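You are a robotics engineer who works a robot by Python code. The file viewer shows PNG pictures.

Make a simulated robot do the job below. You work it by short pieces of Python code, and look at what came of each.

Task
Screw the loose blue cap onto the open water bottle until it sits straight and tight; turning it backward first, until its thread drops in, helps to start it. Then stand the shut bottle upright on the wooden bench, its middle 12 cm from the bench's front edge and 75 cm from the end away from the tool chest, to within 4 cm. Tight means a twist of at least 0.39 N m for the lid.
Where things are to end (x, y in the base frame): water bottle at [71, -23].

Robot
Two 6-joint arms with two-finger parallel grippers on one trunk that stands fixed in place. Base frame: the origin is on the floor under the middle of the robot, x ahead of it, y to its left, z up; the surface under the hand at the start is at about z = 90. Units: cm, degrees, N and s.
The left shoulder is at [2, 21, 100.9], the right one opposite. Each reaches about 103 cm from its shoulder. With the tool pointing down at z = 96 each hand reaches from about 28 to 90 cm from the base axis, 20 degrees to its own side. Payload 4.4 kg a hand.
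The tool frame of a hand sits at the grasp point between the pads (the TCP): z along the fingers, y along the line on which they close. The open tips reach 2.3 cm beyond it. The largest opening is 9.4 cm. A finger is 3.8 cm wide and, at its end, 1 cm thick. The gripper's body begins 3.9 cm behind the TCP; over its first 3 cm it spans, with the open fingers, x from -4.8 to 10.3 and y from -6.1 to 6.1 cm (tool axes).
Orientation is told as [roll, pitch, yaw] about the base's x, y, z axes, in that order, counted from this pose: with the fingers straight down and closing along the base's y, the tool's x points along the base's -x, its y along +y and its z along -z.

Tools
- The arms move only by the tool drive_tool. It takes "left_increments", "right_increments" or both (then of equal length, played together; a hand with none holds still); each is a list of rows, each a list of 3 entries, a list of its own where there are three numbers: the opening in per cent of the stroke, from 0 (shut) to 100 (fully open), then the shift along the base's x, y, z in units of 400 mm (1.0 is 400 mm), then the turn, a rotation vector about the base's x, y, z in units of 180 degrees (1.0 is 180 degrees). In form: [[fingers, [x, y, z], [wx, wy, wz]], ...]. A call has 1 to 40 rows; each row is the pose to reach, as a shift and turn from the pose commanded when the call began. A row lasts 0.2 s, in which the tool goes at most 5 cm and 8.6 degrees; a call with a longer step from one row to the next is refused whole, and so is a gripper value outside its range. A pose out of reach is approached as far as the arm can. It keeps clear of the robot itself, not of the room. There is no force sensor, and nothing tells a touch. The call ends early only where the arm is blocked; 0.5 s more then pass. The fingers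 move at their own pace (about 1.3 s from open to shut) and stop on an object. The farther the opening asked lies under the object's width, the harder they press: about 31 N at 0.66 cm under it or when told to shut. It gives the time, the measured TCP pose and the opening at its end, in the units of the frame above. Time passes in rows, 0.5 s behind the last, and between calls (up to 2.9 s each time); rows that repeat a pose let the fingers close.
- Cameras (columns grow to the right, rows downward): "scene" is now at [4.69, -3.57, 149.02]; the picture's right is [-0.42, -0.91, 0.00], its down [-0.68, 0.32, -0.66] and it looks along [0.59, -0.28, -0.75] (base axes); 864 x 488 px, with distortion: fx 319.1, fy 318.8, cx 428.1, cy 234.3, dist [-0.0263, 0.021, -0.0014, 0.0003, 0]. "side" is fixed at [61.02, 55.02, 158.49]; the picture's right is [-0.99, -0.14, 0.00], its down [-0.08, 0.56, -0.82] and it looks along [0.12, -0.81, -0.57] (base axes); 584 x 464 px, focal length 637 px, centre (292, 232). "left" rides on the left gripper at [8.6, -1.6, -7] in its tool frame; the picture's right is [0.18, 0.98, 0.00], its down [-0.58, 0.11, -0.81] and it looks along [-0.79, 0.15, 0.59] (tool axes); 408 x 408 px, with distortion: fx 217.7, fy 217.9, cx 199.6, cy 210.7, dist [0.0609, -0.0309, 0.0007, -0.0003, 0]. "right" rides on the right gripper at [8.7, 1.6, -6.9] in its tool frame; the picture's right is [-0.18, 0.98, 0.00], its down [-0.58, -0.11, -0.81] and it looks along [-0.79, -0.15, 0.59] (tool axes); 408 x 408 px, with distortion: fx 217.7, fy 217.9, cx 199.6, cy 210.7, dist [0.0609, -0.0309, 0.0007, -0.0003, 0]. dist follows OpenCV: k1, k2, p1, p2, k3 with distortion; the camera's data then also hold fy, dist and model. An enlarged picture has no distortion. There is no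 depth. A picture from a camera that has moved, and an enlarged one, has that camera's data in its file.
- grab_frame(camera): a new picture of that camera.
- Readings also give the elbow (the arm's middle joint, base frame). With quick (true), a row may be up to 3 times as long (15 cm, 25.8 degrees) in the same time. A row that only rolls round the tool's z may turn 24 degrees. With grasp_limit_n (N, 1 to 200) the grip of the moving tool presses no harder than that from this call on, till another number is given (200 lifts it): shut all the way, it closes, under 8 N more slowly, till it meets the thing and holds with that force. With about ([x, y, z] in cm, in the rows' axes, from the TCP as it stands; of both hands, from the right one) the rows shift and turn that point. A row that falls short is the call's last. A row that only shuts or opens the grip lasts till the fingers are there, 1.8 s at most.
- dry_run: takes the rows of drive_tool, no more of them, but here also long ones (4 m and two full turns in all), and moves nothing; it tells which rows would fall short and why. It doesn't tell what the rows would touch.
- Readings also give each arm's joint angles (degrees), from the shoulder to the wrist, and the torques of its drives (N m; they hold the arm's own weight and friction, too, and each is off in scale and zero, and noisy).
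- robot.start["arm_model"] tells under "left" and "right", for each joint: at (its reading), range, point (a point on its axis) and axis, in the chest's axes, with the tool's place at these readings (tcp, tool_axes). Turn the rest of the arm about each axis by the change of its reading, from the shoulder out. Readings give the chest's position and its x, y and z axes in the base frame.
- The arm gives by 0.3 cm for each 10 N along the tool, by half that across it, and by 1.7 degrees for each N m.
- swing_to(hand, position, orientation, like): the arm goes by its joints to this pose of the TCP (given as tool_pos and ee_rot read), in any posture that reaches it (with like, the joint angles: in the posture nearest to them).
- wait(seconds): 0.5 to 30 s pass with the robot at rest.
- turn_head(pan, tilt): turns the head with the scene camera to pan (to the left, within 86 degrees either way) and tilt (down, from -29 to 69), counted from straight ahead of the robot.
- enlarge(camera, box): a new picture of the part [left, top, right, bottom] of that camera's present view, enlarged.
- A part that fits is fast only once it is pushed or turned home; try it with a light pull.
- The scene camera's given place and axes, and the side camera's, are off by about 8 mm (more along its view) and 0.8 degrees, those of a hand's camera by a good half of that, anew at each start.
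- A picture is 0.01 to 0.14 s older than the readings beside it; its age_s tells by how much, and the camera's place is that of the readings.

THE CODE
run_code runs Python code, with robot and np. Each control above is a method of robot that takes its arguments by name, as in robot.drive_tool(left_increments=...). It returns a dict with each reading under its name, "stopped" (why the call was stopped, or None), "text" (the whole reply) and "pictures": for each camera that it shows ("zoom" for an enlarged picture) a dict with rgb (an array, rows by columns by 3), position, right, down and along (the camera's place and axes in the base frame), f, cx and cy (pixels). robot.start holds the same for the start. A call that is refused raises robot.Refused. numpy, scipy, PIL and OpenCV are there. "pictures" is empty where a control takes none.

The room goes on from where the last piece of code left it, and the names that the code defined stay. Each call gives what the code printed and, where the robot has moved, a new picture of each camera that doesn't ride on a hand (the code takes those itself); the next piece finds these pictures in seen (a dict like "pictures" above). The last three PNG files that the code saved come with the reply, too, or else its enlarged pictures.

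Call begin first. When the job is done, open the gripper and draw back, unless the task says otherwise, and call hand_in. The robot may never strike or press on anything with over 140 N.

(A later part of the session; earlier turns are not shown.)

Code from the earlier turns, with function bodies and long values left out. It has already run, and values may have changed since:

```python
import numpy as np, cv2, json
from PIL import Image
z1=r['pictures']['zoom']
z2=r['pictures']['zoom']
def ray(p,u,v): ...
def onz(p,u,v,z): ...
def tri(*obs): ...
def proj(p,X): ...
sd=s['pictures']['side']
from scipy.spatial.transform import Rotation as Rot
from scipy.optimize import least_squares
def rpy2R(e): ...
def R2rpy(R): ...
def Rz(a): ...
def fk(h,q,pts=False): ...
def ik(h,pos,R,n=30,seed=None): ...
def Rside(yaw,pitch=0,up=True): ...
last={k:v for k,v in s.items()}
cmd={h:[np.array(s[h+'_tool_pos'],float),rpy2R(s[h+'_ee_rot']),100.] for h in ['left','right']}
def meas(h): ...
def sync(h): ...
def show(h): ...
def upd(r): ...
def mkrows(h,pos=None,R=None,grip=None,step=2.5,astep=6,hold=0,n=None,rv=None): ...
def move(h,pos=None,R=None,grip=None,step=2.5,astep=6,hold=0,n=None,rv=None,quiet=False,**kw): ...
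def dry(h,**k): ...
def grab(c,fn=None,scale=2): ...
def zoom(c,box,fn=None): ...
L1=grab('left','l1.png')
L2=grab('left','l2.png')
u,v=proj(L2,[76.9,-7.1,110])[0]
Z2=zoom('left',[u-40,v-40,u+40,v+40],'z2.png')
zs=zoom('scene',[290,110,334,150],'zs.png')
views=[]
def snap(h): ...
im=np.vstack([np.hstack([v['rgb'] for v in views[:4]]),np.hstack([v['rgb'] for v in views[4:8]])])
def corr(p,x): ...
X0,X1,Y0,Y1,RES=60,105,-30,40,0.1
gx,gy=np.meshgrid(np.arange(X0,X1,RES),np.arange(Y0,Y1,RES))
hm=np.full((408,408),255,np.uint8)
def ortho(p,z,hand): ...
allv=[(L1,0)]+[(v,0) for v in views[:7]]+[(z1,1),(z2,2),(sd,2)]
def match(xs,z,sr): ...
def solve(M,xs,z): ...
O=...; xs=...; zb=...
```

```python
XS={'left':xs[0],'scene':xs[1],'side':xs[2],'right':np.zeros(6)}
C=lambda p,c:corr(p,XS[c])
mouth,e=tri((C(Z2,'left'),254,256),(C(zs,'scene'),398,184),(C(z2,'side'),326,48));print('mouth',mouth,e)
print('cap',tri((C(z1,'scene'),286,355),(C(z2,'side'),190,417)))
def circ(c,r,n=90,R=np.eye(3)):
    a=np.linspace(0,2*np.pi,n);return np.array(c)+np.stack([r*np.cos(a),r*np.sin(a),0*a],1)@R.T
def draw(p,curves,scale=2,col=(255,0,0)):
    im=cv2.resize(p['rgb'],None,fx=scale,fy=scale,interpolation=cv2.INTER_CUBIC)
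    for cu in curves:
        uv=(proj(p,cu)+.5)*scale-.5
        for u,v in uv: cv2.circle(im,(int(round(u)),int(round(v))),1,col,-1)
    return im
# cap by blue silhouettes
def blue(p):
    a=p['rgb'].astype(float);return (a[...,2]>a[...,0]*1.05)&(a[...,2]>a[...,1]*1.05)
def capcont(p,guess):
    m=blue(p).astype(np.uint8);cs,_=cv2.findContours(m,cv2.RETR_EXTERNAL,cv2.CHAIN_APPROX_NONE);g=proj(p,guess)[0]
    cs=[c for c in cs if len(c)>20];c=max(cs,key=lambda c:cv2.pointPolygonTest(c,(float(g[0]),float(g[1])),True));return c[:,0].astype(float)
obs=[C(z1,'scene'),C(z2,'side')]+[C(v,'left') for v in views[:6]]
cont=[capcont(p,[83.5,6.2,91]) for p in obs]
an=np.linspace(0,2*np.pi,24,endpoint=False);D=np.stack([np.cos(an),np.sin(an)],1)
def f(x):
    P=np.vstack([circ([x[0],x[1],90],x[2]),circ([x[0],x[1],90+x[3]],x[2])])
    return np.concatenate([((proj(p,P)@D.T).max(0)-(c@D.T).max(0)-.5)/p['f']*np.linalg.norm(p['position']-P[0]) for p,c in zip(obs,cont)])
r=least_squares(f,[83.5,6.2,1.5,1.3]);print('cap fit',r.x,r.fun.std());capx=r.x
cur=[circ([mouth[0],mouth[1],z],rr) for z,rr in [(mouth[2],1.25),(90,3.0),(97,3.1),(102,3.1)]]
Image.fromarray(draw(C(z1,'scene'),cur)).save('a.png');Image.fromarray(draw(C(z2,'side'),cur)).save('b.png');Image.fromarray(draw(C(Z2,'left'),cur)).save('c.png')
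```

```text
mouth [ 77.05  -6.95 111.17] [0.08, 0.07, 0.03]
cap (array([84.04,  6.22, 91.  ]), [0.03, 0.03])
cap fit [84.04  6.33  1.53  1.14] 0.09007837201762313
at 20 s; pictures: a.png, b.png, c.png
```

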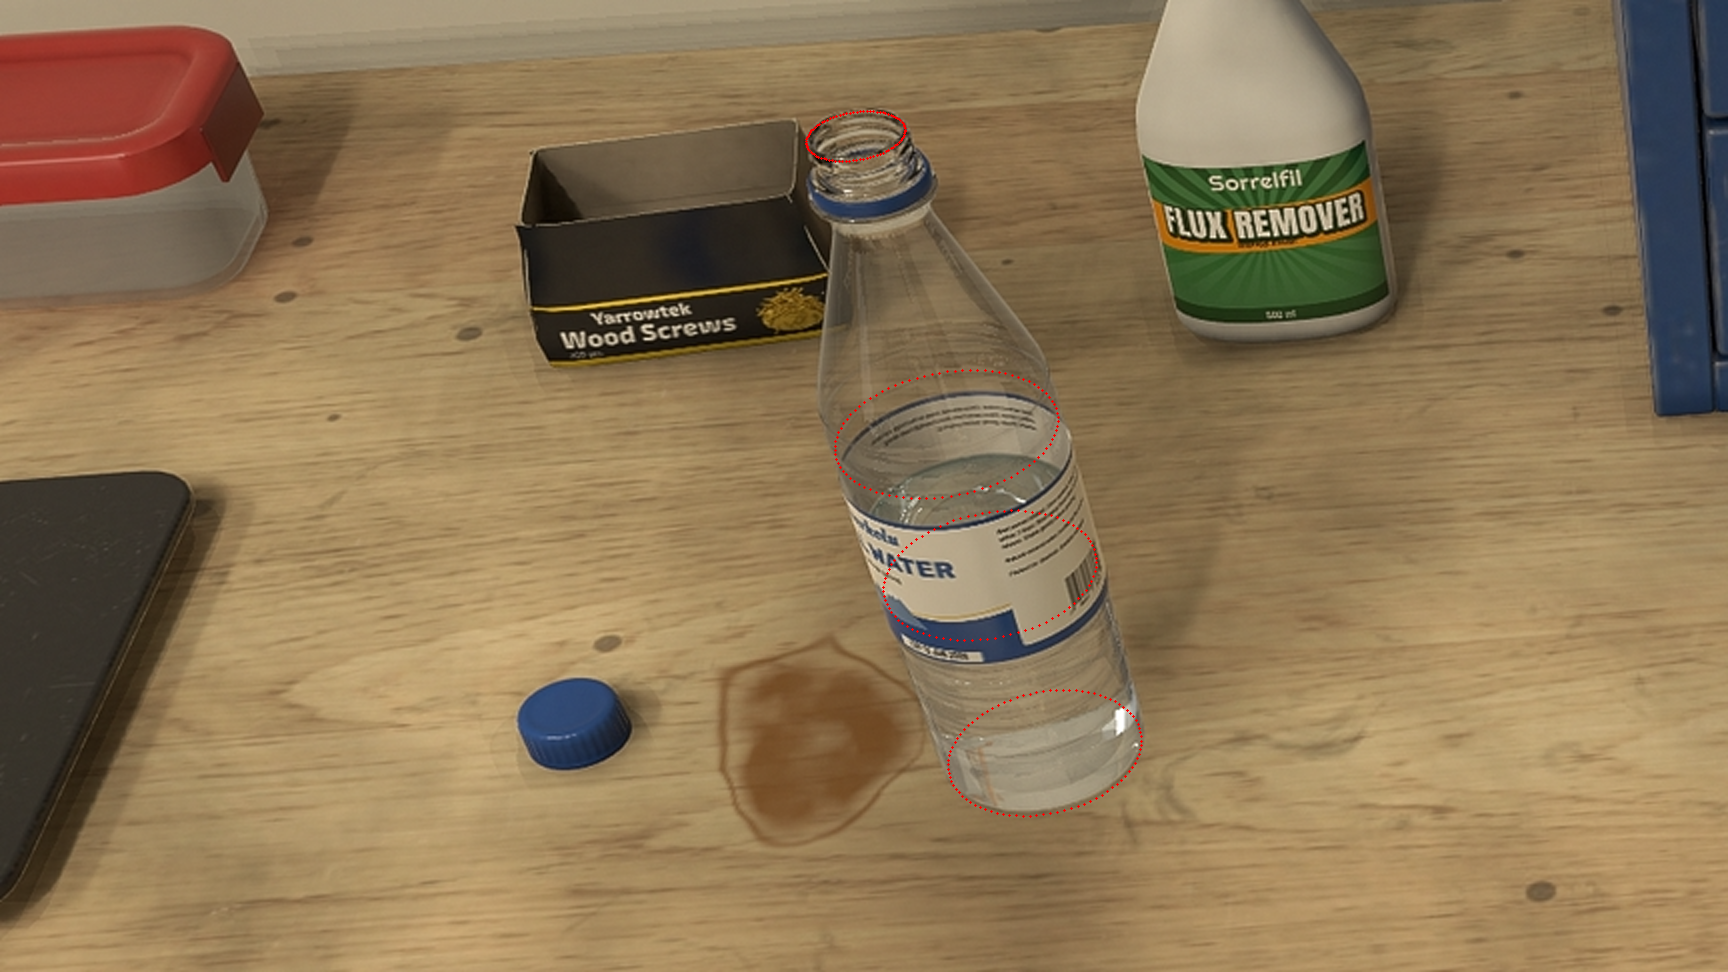

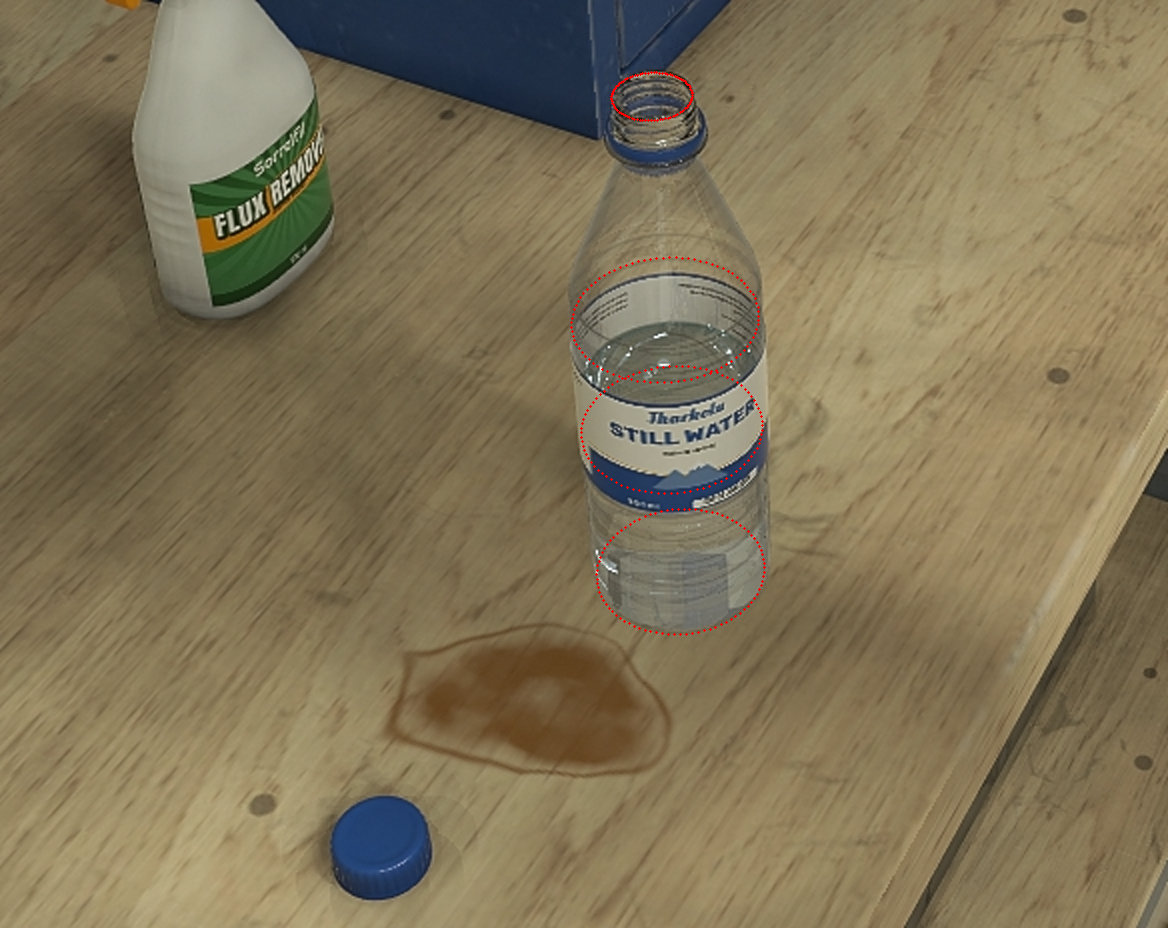

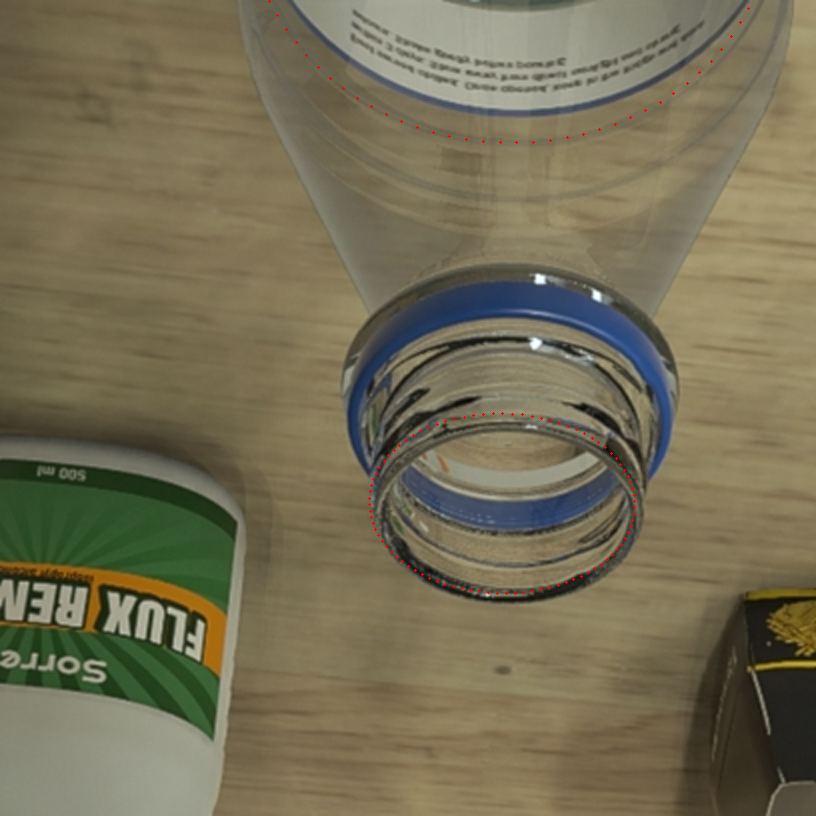

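```python
YAW=35;RS=Rside(YAW);print(R2rpy(RS))
goal=np.array([56,-24,112.])
qs=ik('right',goal,RS,n=15);print(qs)
q1=[q for q in qs if q[4]>60][0]
q0=ik('right',np.array([54,-32,122.]),cmd['right'][1],seed=last['right_joint angles'])[0]
for t in np.linspace(0,1,9):
    p,R,P=fk('right',q0+(q1-q0)*t,True);print(p,R[:,2],'elbow',P[3])
move('right',pos=[54,-32,122.])
```

```text
solution.py:74: UserWarning: Gimbal lock detected. Setting third angle to zero since it is not possible to uniquely determine all angles.
[145.  90.   0.]
[array([ 16.23,  16.12,   0.  , 121.05, 114.02,  54.79,  22.65])]
[ 54. -32. 122.] [-0.  0. -1.] elbow [ 16.06 -33.82 143.68]
[ 51.83 -28.93 117.34] [-0.09  0.28 -0.96] elbow [ 16.51 -34.53 143.32]
[ 50.01 -25.62 114.35] [-0.12  0.53 -0.84] elbow [ 16.91 -35.27 142.93]
[ 48.96 -22.56 112.82] [-0.07  0.74 -0.67] elbow [ 17.27 -36.06 142.53]
[ 48.92 -20.2  112.4 ] [ 0.04  0.88 -0.47] elbow [ 17.57 -36.88 142.11]
[ 49.9  -18.97 112.6 ] [ 0.22  0.94 -0.28] elbow [ 17.81 -37.73 141.68]
[ 51.7  -19.15 112.9 ] [ 0.43  0.9  -0.12] elbow [ 17.99 -38.61 141.23]
[ 53.9  -20.85 112.83] [ 0.64  0.77 -0.03] elbow [ 18.11 -39.51 140.78]
[ 56. -24. 112.] [0.82 0.57 0.  ] elbow [ 18.17 -40.44 140.31]
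right t 21.3 pos [53.96, -31.93, 121.89] rot [-0.1, -0.1, -5.8] open 9.4 | cmd [ 54. -32. 122.] [ 0.   0.  -5.8] 
   q [-10.7, 12.6, 0.0, 94.4, -20.3, 77.6, 21.6] tau [-4.27, -22.54, -0.22, -14.54, -1.23, 0.27, -0.21] stopped None
at 21 s; pictures: scene, side
```

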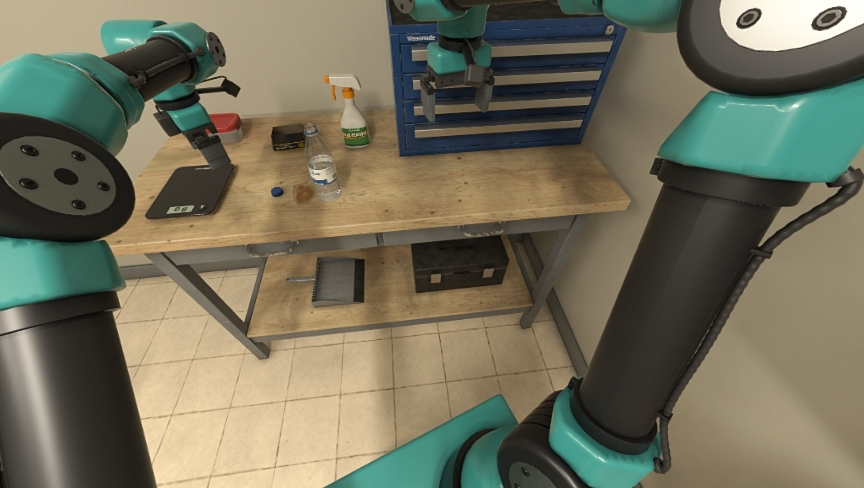

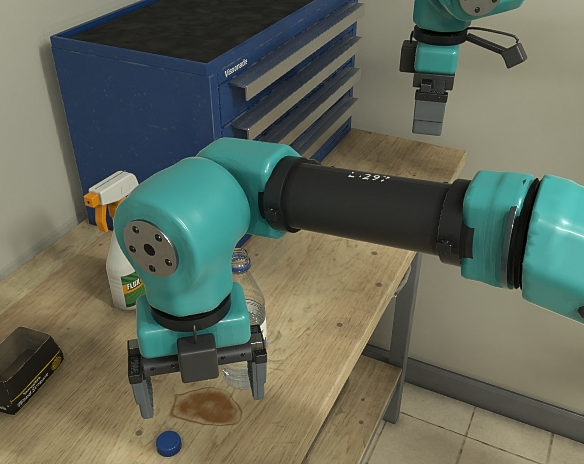

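```python
import warnings;warnings.filterwarnings('ignore')
print(np.abs(rpy2R([145,90,0])-RS).max())
r=upd(robot.swing_to(hand='right',position=goal.tolist(),orientation=[145,90,0],like=q1.tolist()))
cmd['right'][0]=goal.copy();cmd['right'][1]=RS.copy();show('right')
def err(h):
    p,R=meas(h);return (p-cmd[h][0]).round(2),np.degrees(Rot.from_matrix(R@cmd[h][1].T).as_rotvec()).round(2)
print(err('right'))
```

```text
1.8041124150158794e-16
right t 25.8 pos [55.99, -23.98, 112.0] rot [177.6, 89.8, 32.5] open 9.4 | cmd [ 56. -24. 112.] [145.  90.   0.] 
   q [16.4, 16.2, 0.0, 121.3, 114.3, 55.2, 22.3] tau [-4.67, -29.56, -0.24, -10.33, 0.76, 1.71, -0.03] stopped None
(array([-0.01,  0.02,  0.  ]), array([ 0.11, -0.17, -0.1 ]))
at 26 s; pictures: scene, side
```

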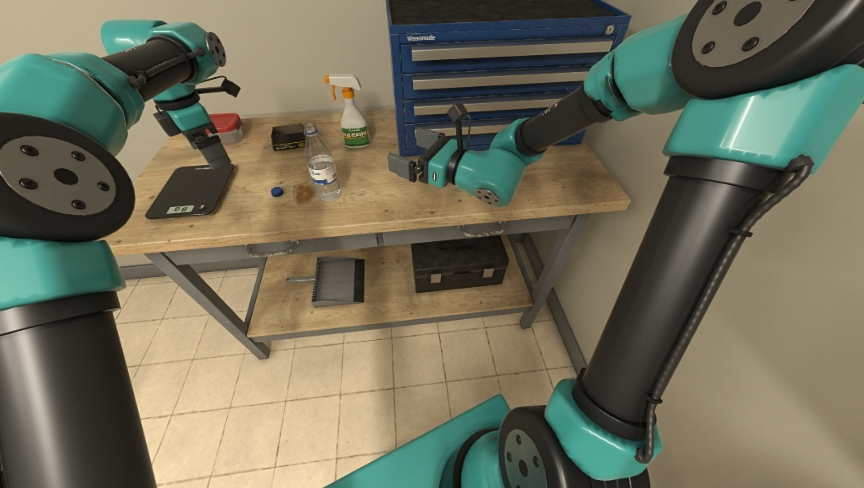

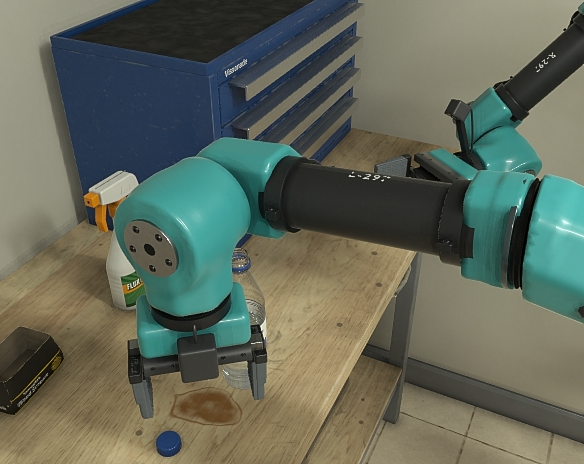

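```python
move('left',pos=[58,14,122],R=rpy2R([0,0,-40]),astep=8)
B0=np.array([77.05,-6.95,98.7]);AP=RS[:,2]
move('right',pos=B0-AP*10+[0,0,5]);move('right',pos=B0-AP*10,step=1.5,hold=1)
print(err('right'))
Rr=grab('right','r.png');zoom('side',[170,220,430,440],'a.png');zoom('scene',[260,100,460,230],'b.png');
```

```text
left t 30.1 pos [57.91, 14.13, 122.21] rot [0.1, -0.2, -40.0] open 9.4 | cmd [ 58.  14. 122.] [  0.   0. -40.] 
   q [-26.0, 23.0, 0.0, 87.7, -18.4, 78.8, -8.9] tau [-8.9, -21.93, -0.25, -10.65, -0.95, 0.08, -0.21] stopped None
right t 32.2 pos [68.85, -12.77, 103.53] rot [129.5, 89.9, -15.5] open 9.4 | cmd [ 68.86 -12.69 103.7 ] [145.  90.   0.] 
   q [5.9, 37.9, 0.0, 107.0, 129.3, 53.4, 10.2] tau [-7.58, -40.03, 0.24, -8.65, 0.61, 1.81, -0.11] stopped None
right t 33.5 pos [68.84, -12.77, 98.63] rot [142.5, 89.9, -2.5] open 9.4 | cmd [ 68.86 -12.69  98.7 ] [145.  90.   0.] 
   q [7.7, 43.1, 0.0, 107.1, 130.2, 57.6, 6.0] tau [-7.43, -40.11, -0.64, -7.46, 0.36, 1.98, -0.18] stopped None
(array([-0.02, -0.08, -0.07]), array([-0. , -0.1,  0. ]))
at 34 s; pictures: scene, side, r.png, a.png, b.png
```

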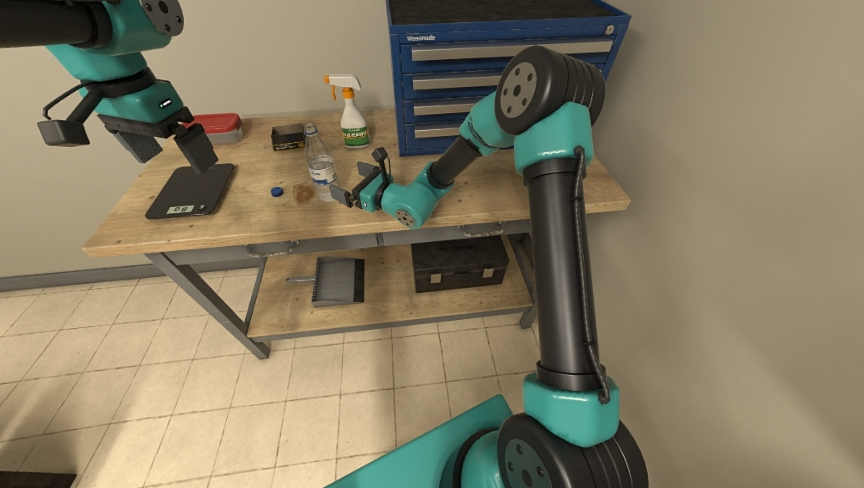

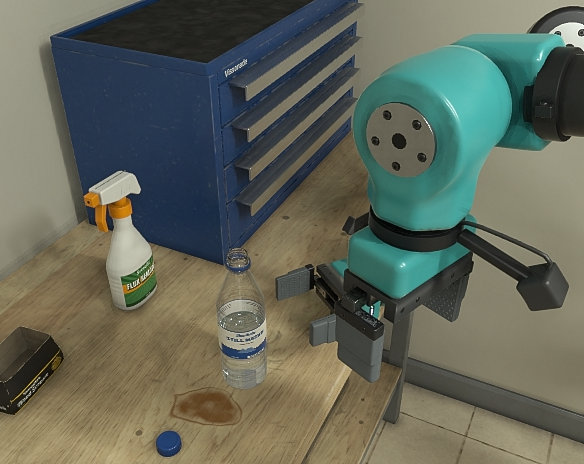

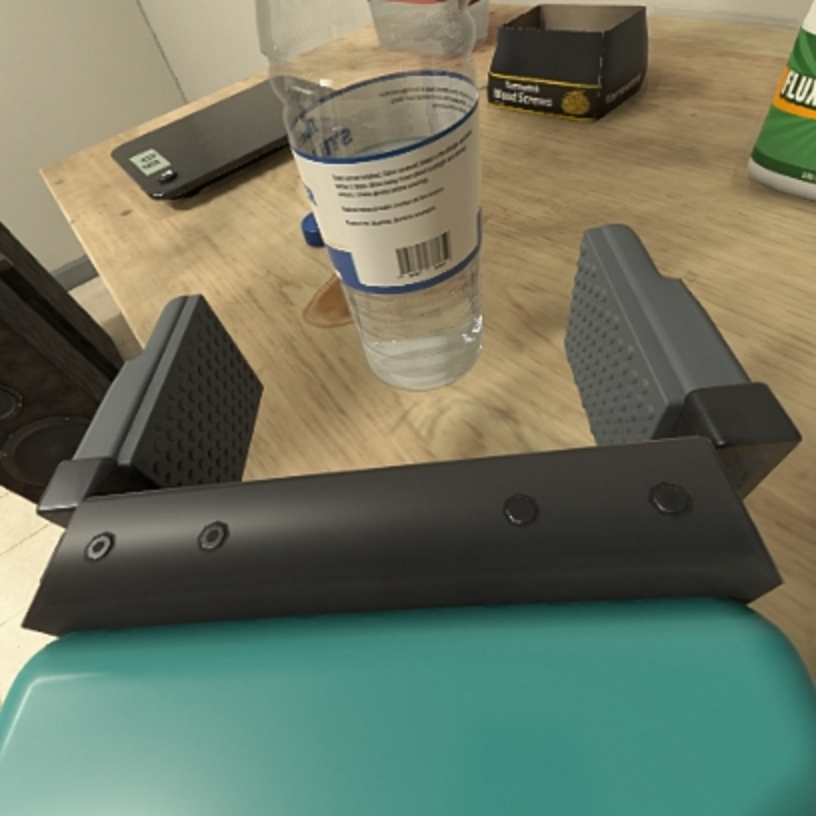

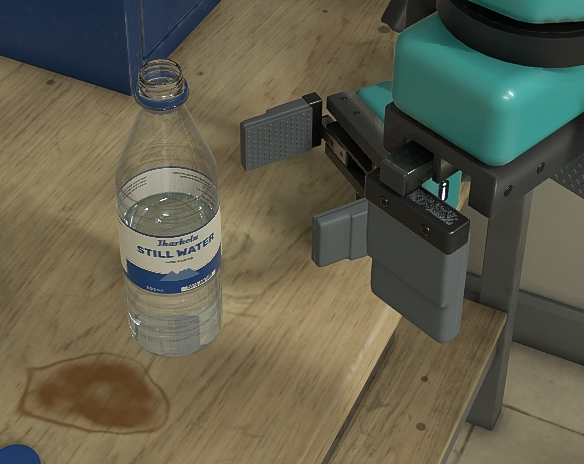

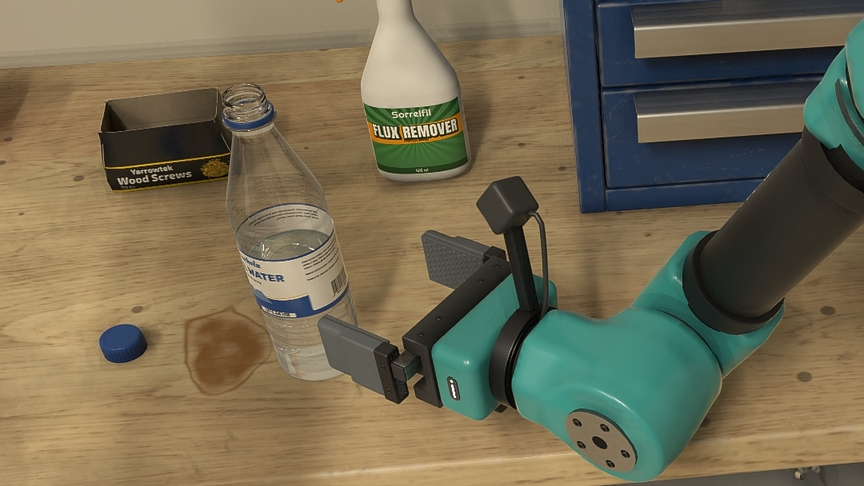

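```python
move('left',pos=[55,20,122],quiet=True)
move('right',pos=B0-AP*0.3,step=1.0,hold=2);print(err('right'))
Rr=grab('right','r.png');zoom('side',[170,220,370,400],'a.png');zoom('scene',[260,100,420,220],'b.png');
```

```text
right t 37.0 pos [76.81, -7.01, 98.47] rot [128.0, 90.0, -16.9] open 9.4 | cmd [76.8  -7.12 98.7 ] [145.  90.   0.] 
   q [2.0, 50.3, 0.0, 92.4, 132.4, 50.2, 10.4] tau [-9.32, -46.2, -0.34, -10.59, 0.76, 1.97, -0.19] stopped None
(array([ 0.01,  0.11, -0.23]), array([-0. , -0. ,  0.1]))
at 37 s; pictures: scene, side, r.png, a.png, b.png
```

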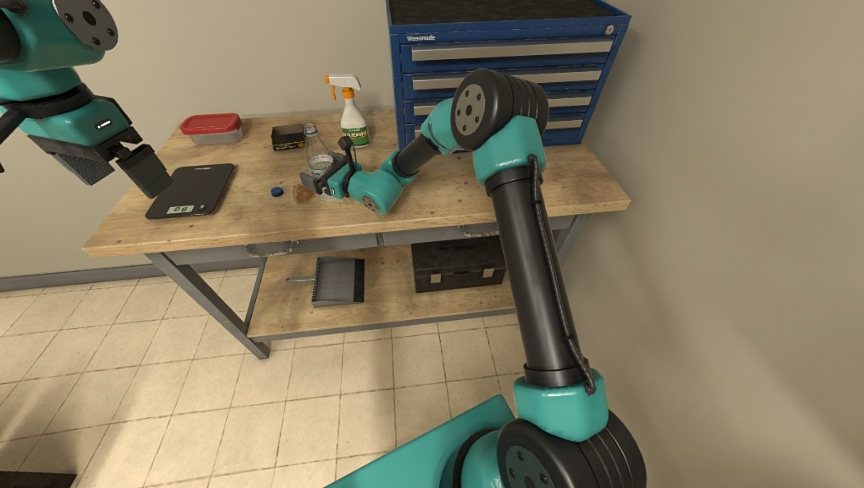

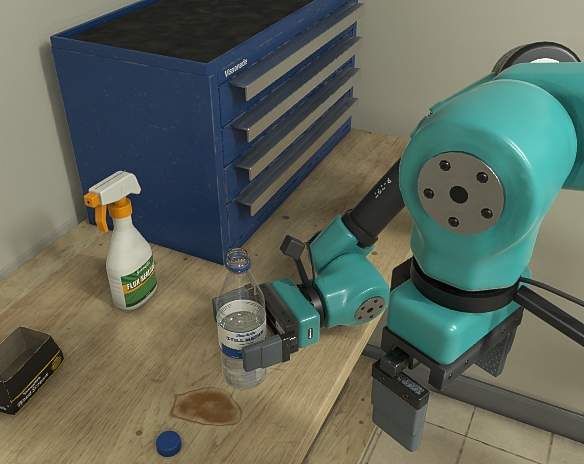

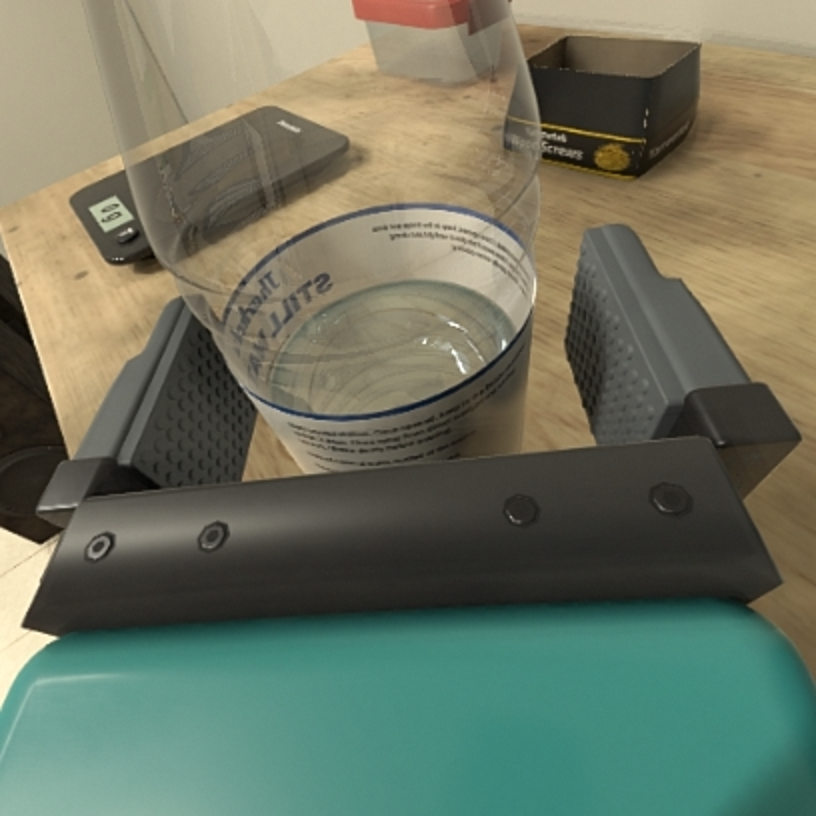

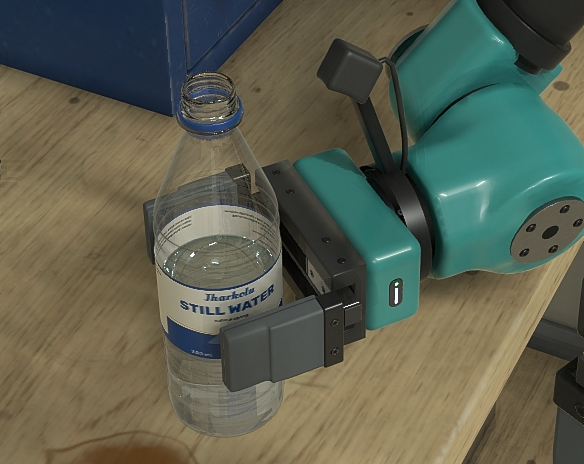

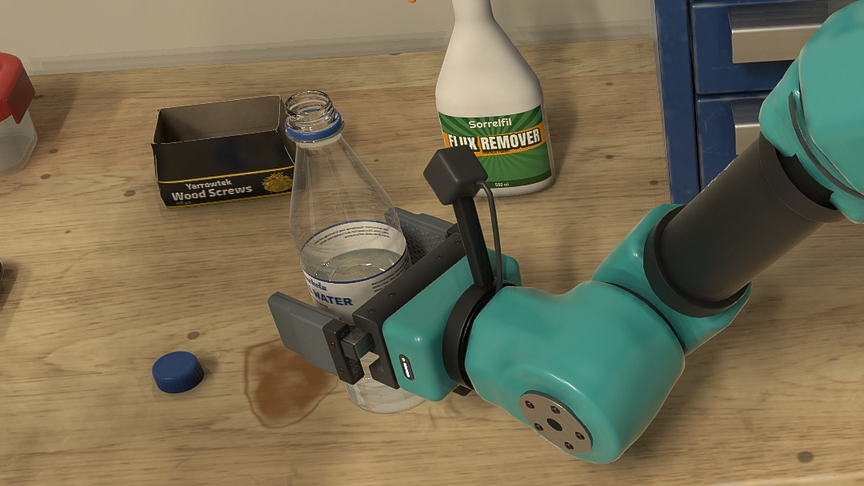

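```python
move('right',grip=78,hold=1,grasp_limit_n=12)
move('right',grip=0,hold=4,grasp_limit_n=12);print(err('right'))
Rr=grab('right','r.png');za=zoom('side',[170,220,370,400],'a.png');zb_=zoom('scene',[260,100,420,220],'b.png');
```

```text
right t 38.6 pos [76.81, -7.02, 98.51] rot [128.1, 90.0, -16.8] open 7.42 | cmd [76.8  -7.12 98.7 ] [145.  90.   0.] 
   q [2.0, 50.3, 0.0, 92.4, 132.4, 50.1, 10.4] tau [-9.45, -45.38, -0.79, -10.57, 0.75, 1.87, -0.05] stopped None
right t 40.6 pos [76.81, -7.01, 98.51] rot [133.9, 89.9, -11.1] open 6.07 | cmd [76.8  -7.12 98.7 ] [145.  90.   0.] 
   q [2.0, 50.3, 0.0, 92.4, 132.4, 50.1, 10.5] tau [-9.48, -45.15, 0.12, -10.09, 0.67, 1.77, -0.11] stopped None
(array([ 0.01,  0.11, -0.19]), array([-0.02, -0.1 , -0.  ]))
at 41 s; pictures: scene, side, r.png, a.png, b.png
```

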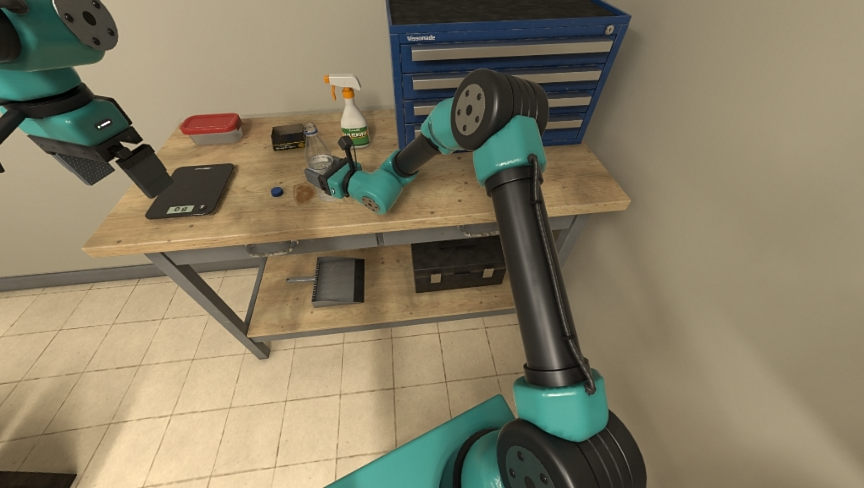

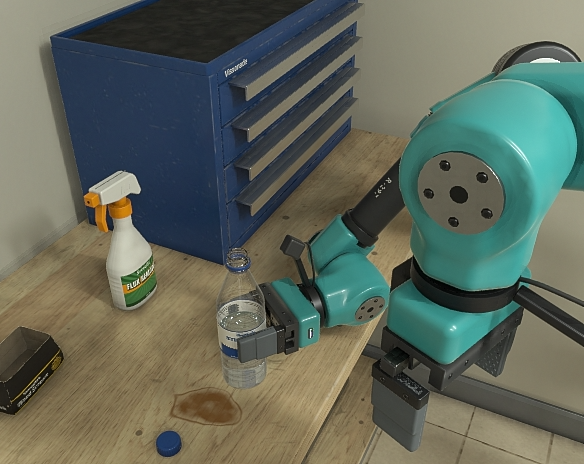

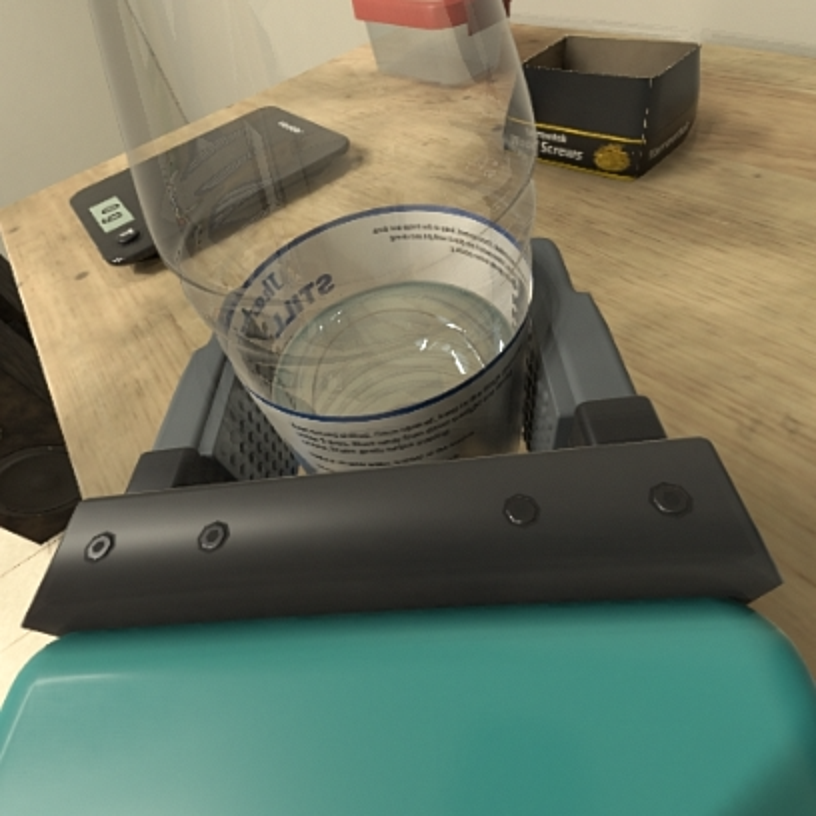

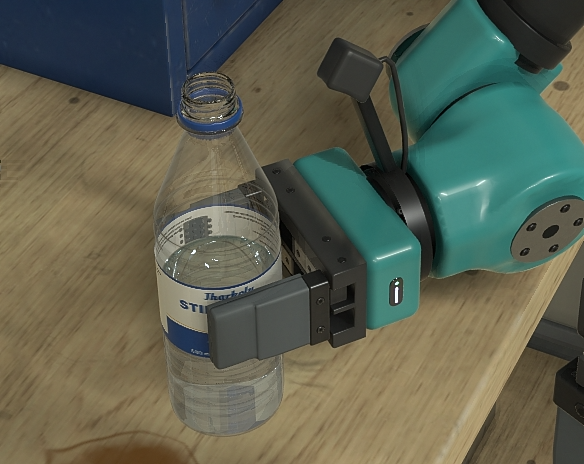

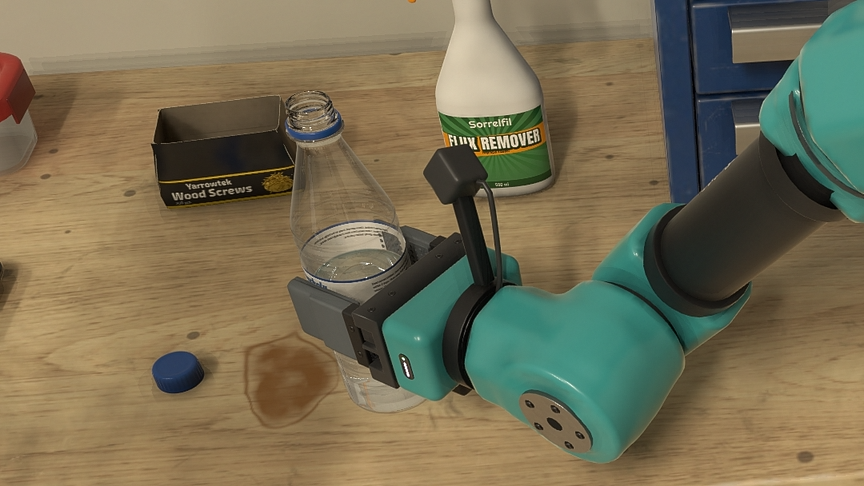

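```python
p=cmd['right'][0].copy()
move('right',pos=p+[0,0,1.7],step=0.5);print(err('right'))
move('right',pos=p+[-6.5,1.0,1.7],step=0.7);print(err('right'))
move('right',pos=p+[-6.5,1.0,-0.2],step=0.3,hold=2);print(err('right'))
Rr2=grab('right','r.png');za=zoom('side',[200,230,400,420],'a.png');zb_=zoom('scene',[250,110,410,230],'b.png');
```

```text
right t 42.4 pos [76.71, -7.16, 100.46] rot [150.2, 89.9, 5.3] open 6.05 | cmd [ 76.8   -7.12 100.4 ] [145.  90.   0.] 
   q [1.4, 48.7, 0.0, 92.4, 132.0, 48.9, 11.7] tau [-9.41, -44.92, -0.1, -10.47, 0.73, 1.78, -0.11] stopped None
(array([-0.09, -0.04,  0.06]), array([ 0.01, -0.1 ,  0.1 ]))
right t 44.8 pos [70.42, -6.22, 100.41] rot [141.1, 89.7, -4.0] open 6.04 | cmd [ 70.3   -6.12 100.4 ] [145.  90.   0.] 
   q [1.1, 44.8, 0.0, 105.2, 137.3, 55.2, 3.4] tau [-7.98, -37.58, -0.53, -6.5, -0.07, 0.61, -0.12] stopped None
(array([ 0.12, -0.1 ,  0.01]), array([-0.02, -0.3 , -0.1 ]))
right t 46.7 pos [70.41, -6.16, 99.06] rot [178.0, 89.6, 33.0] open 6.03 | cmd [70.3  -6.12 98.5 ] [145.  90.   0.] 
   q [1.6, 46.3, 0.0, 105.1, 137.5, 56.6, 2.6] tau [-5.34, -29.41, 0.32, -2.69, 0.1, -1.44, -0.19] stopped None
(array([ 0.11, -0.04,  0.56]), array([ 0.22, -0.34,  0.  ]))
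at 47 s; pictures: scene, side, r.png, a.png, b.png
```

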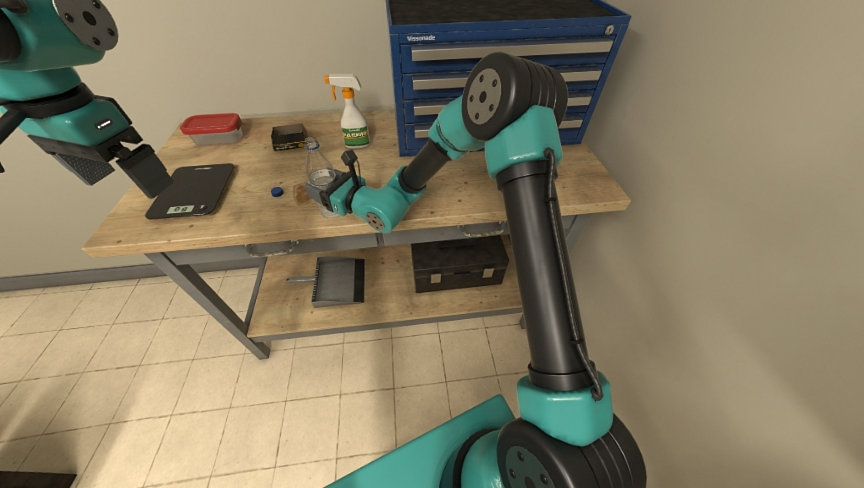

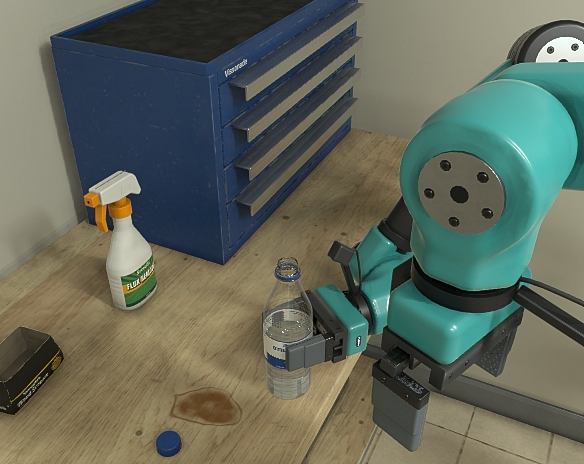

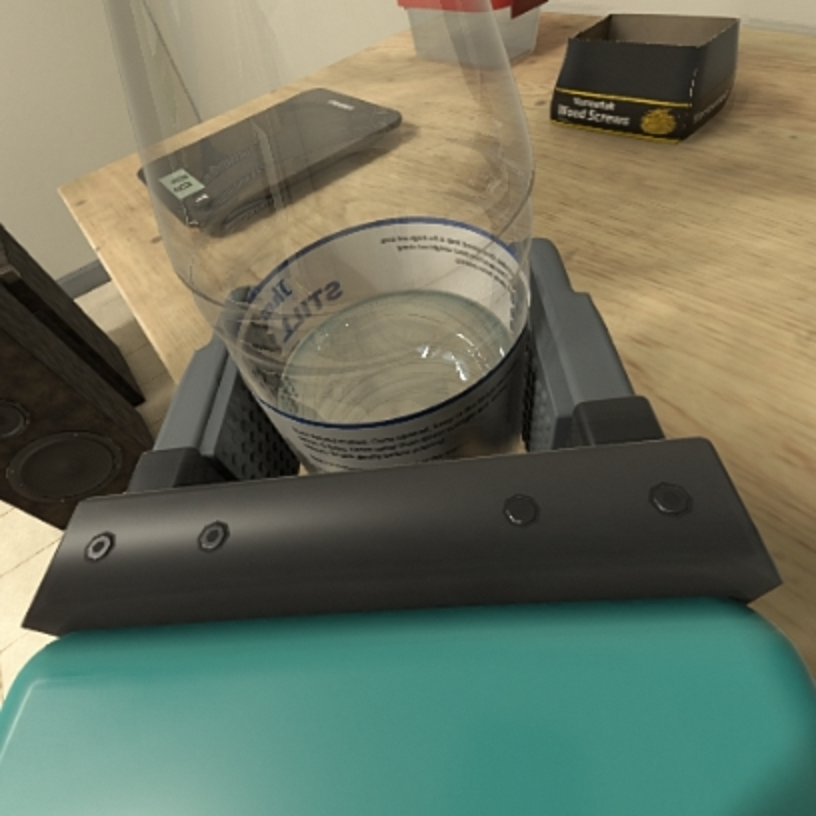

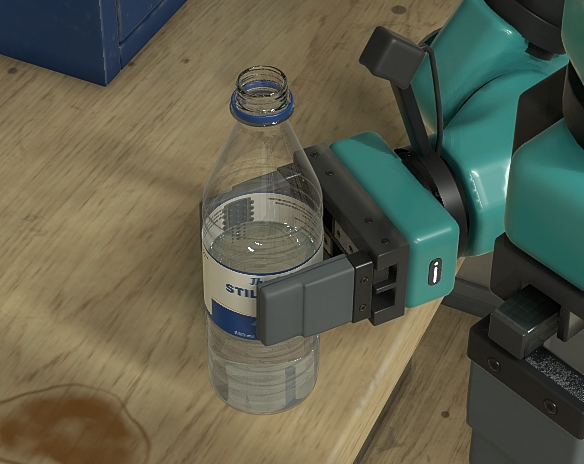

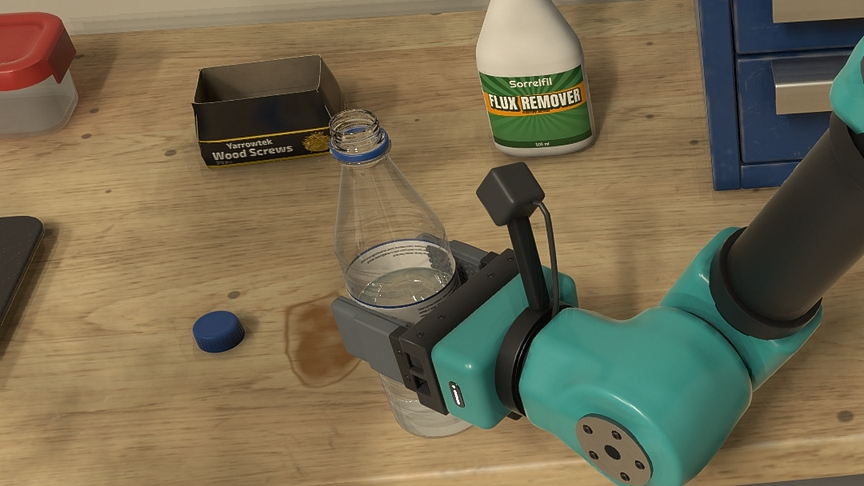

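```python
print(tri((C(za,'side'),262,81),(C(zb_,'scene'),354,123)))
p=cmd['right'][0].copy()
move('right',pos=p+[0,0,0.55],step=0.2,hold=1);print(err('right'))
move('right',grip=76,hold=3);print(err('right'))
Rr2=grab('right','r.png');za=zoom('side',[200,230,400,420],'a.png');zb_=zoom('scene',[250,110,410,230],'b.png');
```

```text
(array([ 70.58,  -6.07, 111.13]), [0.0, 0.0])
right t 47.6 pos [70.39, -6.16, 99.08] rot [144.4, 89.8, -0.6] open 6.03 | cmd [70.3  -6.12 99.05] [145.  90.   0.] 
   q [1.6, 46.2, 0.0, 105.2, 137.4, 56.2, 2.6] tau [-9.24, -44.41, -0.34, -9.04, 0.44, 2.35, -0.02] stopped None
(array([ 0.09, -0.04,  0.03]), array([-0. , -0.2,  0. ]))
right t 48.8 pos [70.27, -6.15, 99.05] rot [135.4, 89.9, -9.4] open 7.15 | cmd [70.3  -6.12 99.05] [145.  90.   0.] 
   q [1.5, 46.0, 0.0, 105.2, 137.4, 56.0, 2.7] tau [-8.08, -41.82, -0.18, -9.1, 0.49, 1.93, -0.1] stopped None
(array([-0.03, -0.03,  0.  ]), array([-0.02, -0.1 ,  0.2 ]))
at 49 s; pictures: scene, side, r.png, a.png, b.png
```

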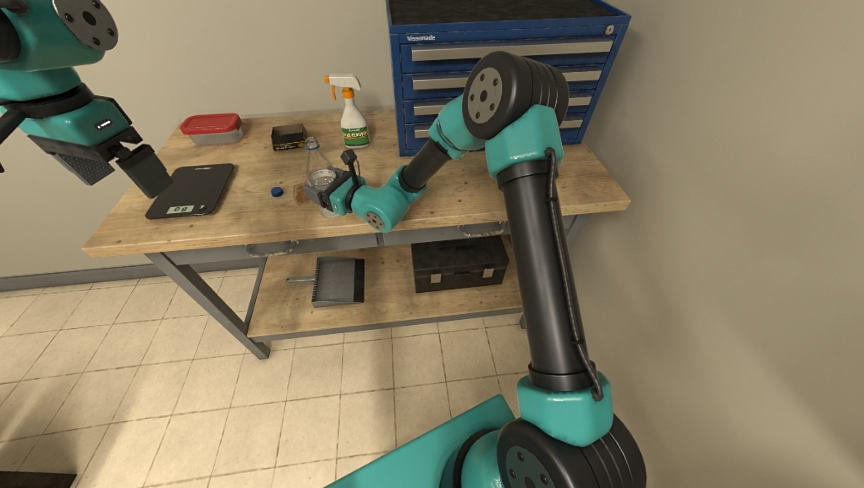

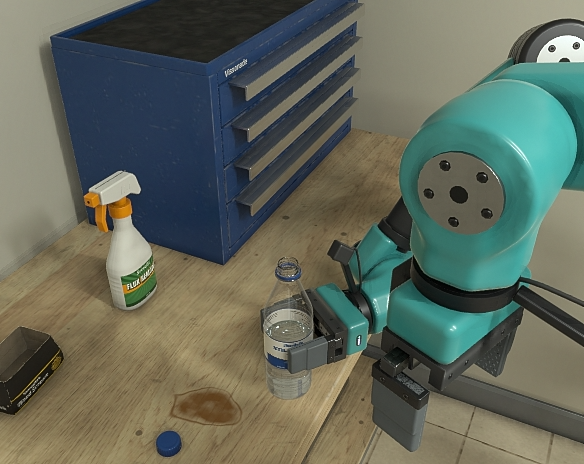

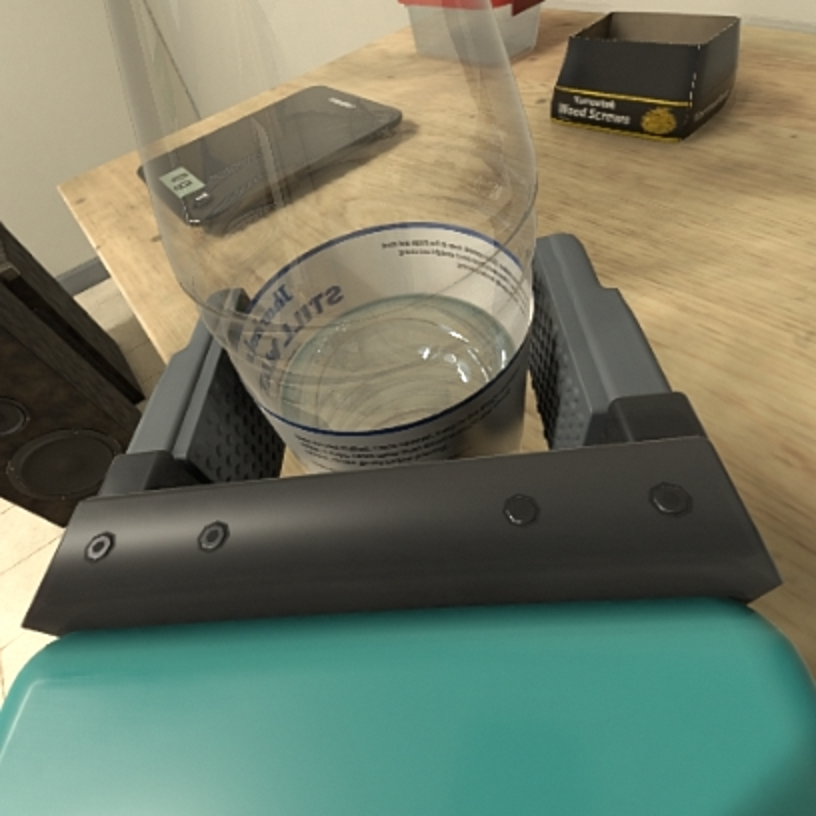

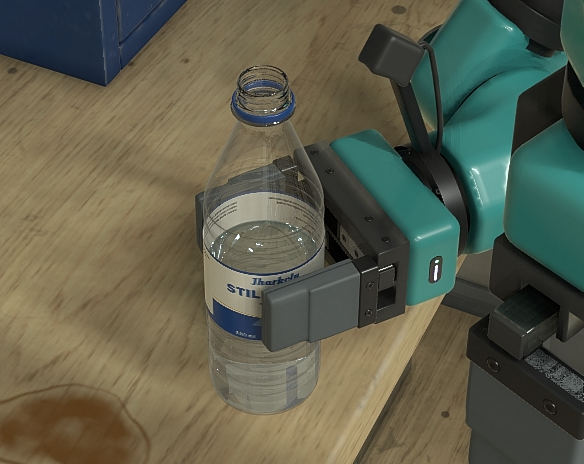

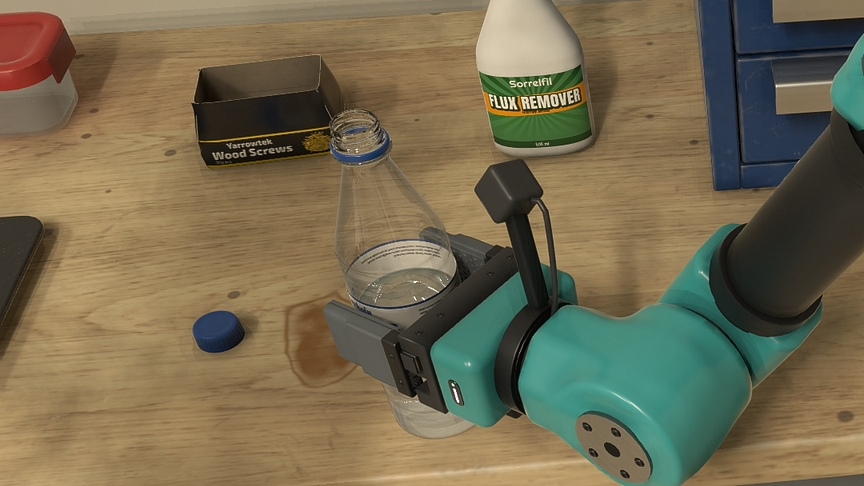

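```python
move('right',pos=cmd['right'][0]+[0,0,-0.35],hold=1)
move('right',grip=0,hold=4,grasp_limit_n=15);print(err('right'))
RL=rpy2R([0,0,0])
dry('left',pos=[84.04,6.3,92.5],R=RL)
move('left',pos=[76,12,116],R=RL,grip=60)
move('left',pos=[83,7.3,104],step=2)
move('left',pos=[84.04,6.3,97],step=1.5,hold=2);print(err('left'))
La=grab('left','l.png')
u,v=proj(C(La,'left'),[84.04,6.3,90.6])[0];Za=zoom('left',[u-40,v-40,u+40,v+40])
cur=[circ([capx[0],capx[1],z],1.53) for z in (90,91.15)]
Image.fromarray(draw(C(Za,'left'),cur)).save('c.png')
```

```text
right t 49.4 pos [70.31, -6.08, 98.67] rot [153.2, 90.0, 8.1] open 7.15 | cmd [70.3  -6.12 98.7 ] [145.  90.   0.] 
   q [1.7, 46.5, 0.0, 105.2, 137.4, 56.4, 2.4] tau [-8.33, -42.86, 0.23, -8.37, 0.59, 1.96, -0.14] stopped None
right t 51.2 pos [70.31, -6.15, 98.66] rot [-177.9, 89.9, 37.1] open 6.01 | cmd [70.3  -6.12 98.7 ] [145.  90.   0.] 
   q [1.7, 46.4, 0.0, 105.2, 137.4, 56.4, 2.5] tau [-8.21, -41.17, -0.58, -9.45, 0.38, 1.83, -0.03] stopped None
(array([ 0.01, -0.03, -0.04]), array([ 0.06, -0.08, -0.  ]))
every row is in reach
left t 53.6 pos [76.05, 12.14, 116.09] rot [-0.2, 0.0, 0.0] open 5.58 | cmd [ 76.  12. 116.] [0. 0. 0.] 
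   q [-19.8, 50.7, 0.0, 47.1, -18.7, 89.3, 21.3] tau [-13.39, -36.67, -0.39, -10.19, -1.11, -0.02, -0.19] stopped None
left t 55.7 pos [83.09, 7.32, 104.07] rot [-0.2, -0.1, -0.1] open 5.58 | cmd [ 83.    7.3 104. ] [0. 0. 0.] 
   q [-18.4, 72.6, 0.0, 19.9, -19.0, 93.9, 18.2] tau [-14.66, -44.09, -0.35, -10.07, -1.05, 0.07, -0.27] stopped None
left t 57.3 pos [84.14, 6.29, 97.08] rot [-0.1, -0.1, -0.1] open 5.58 | cmd [84.04  6.3  97.  ] [0. 0. 0.] 
   q [-17.2, 75.8, 0.0, 23.3, -19.1, 87.2, 19.2] tau [-15.09, -43.6, -0.39, -10.34, -1.04, 0.01, -0.21] stopped None
(array([ 0.1 , -0.01,  0.08]), array([-0.1, -0.1, -0.1]))
at 57 s; pictures: scene, side, l.png, c.png
```

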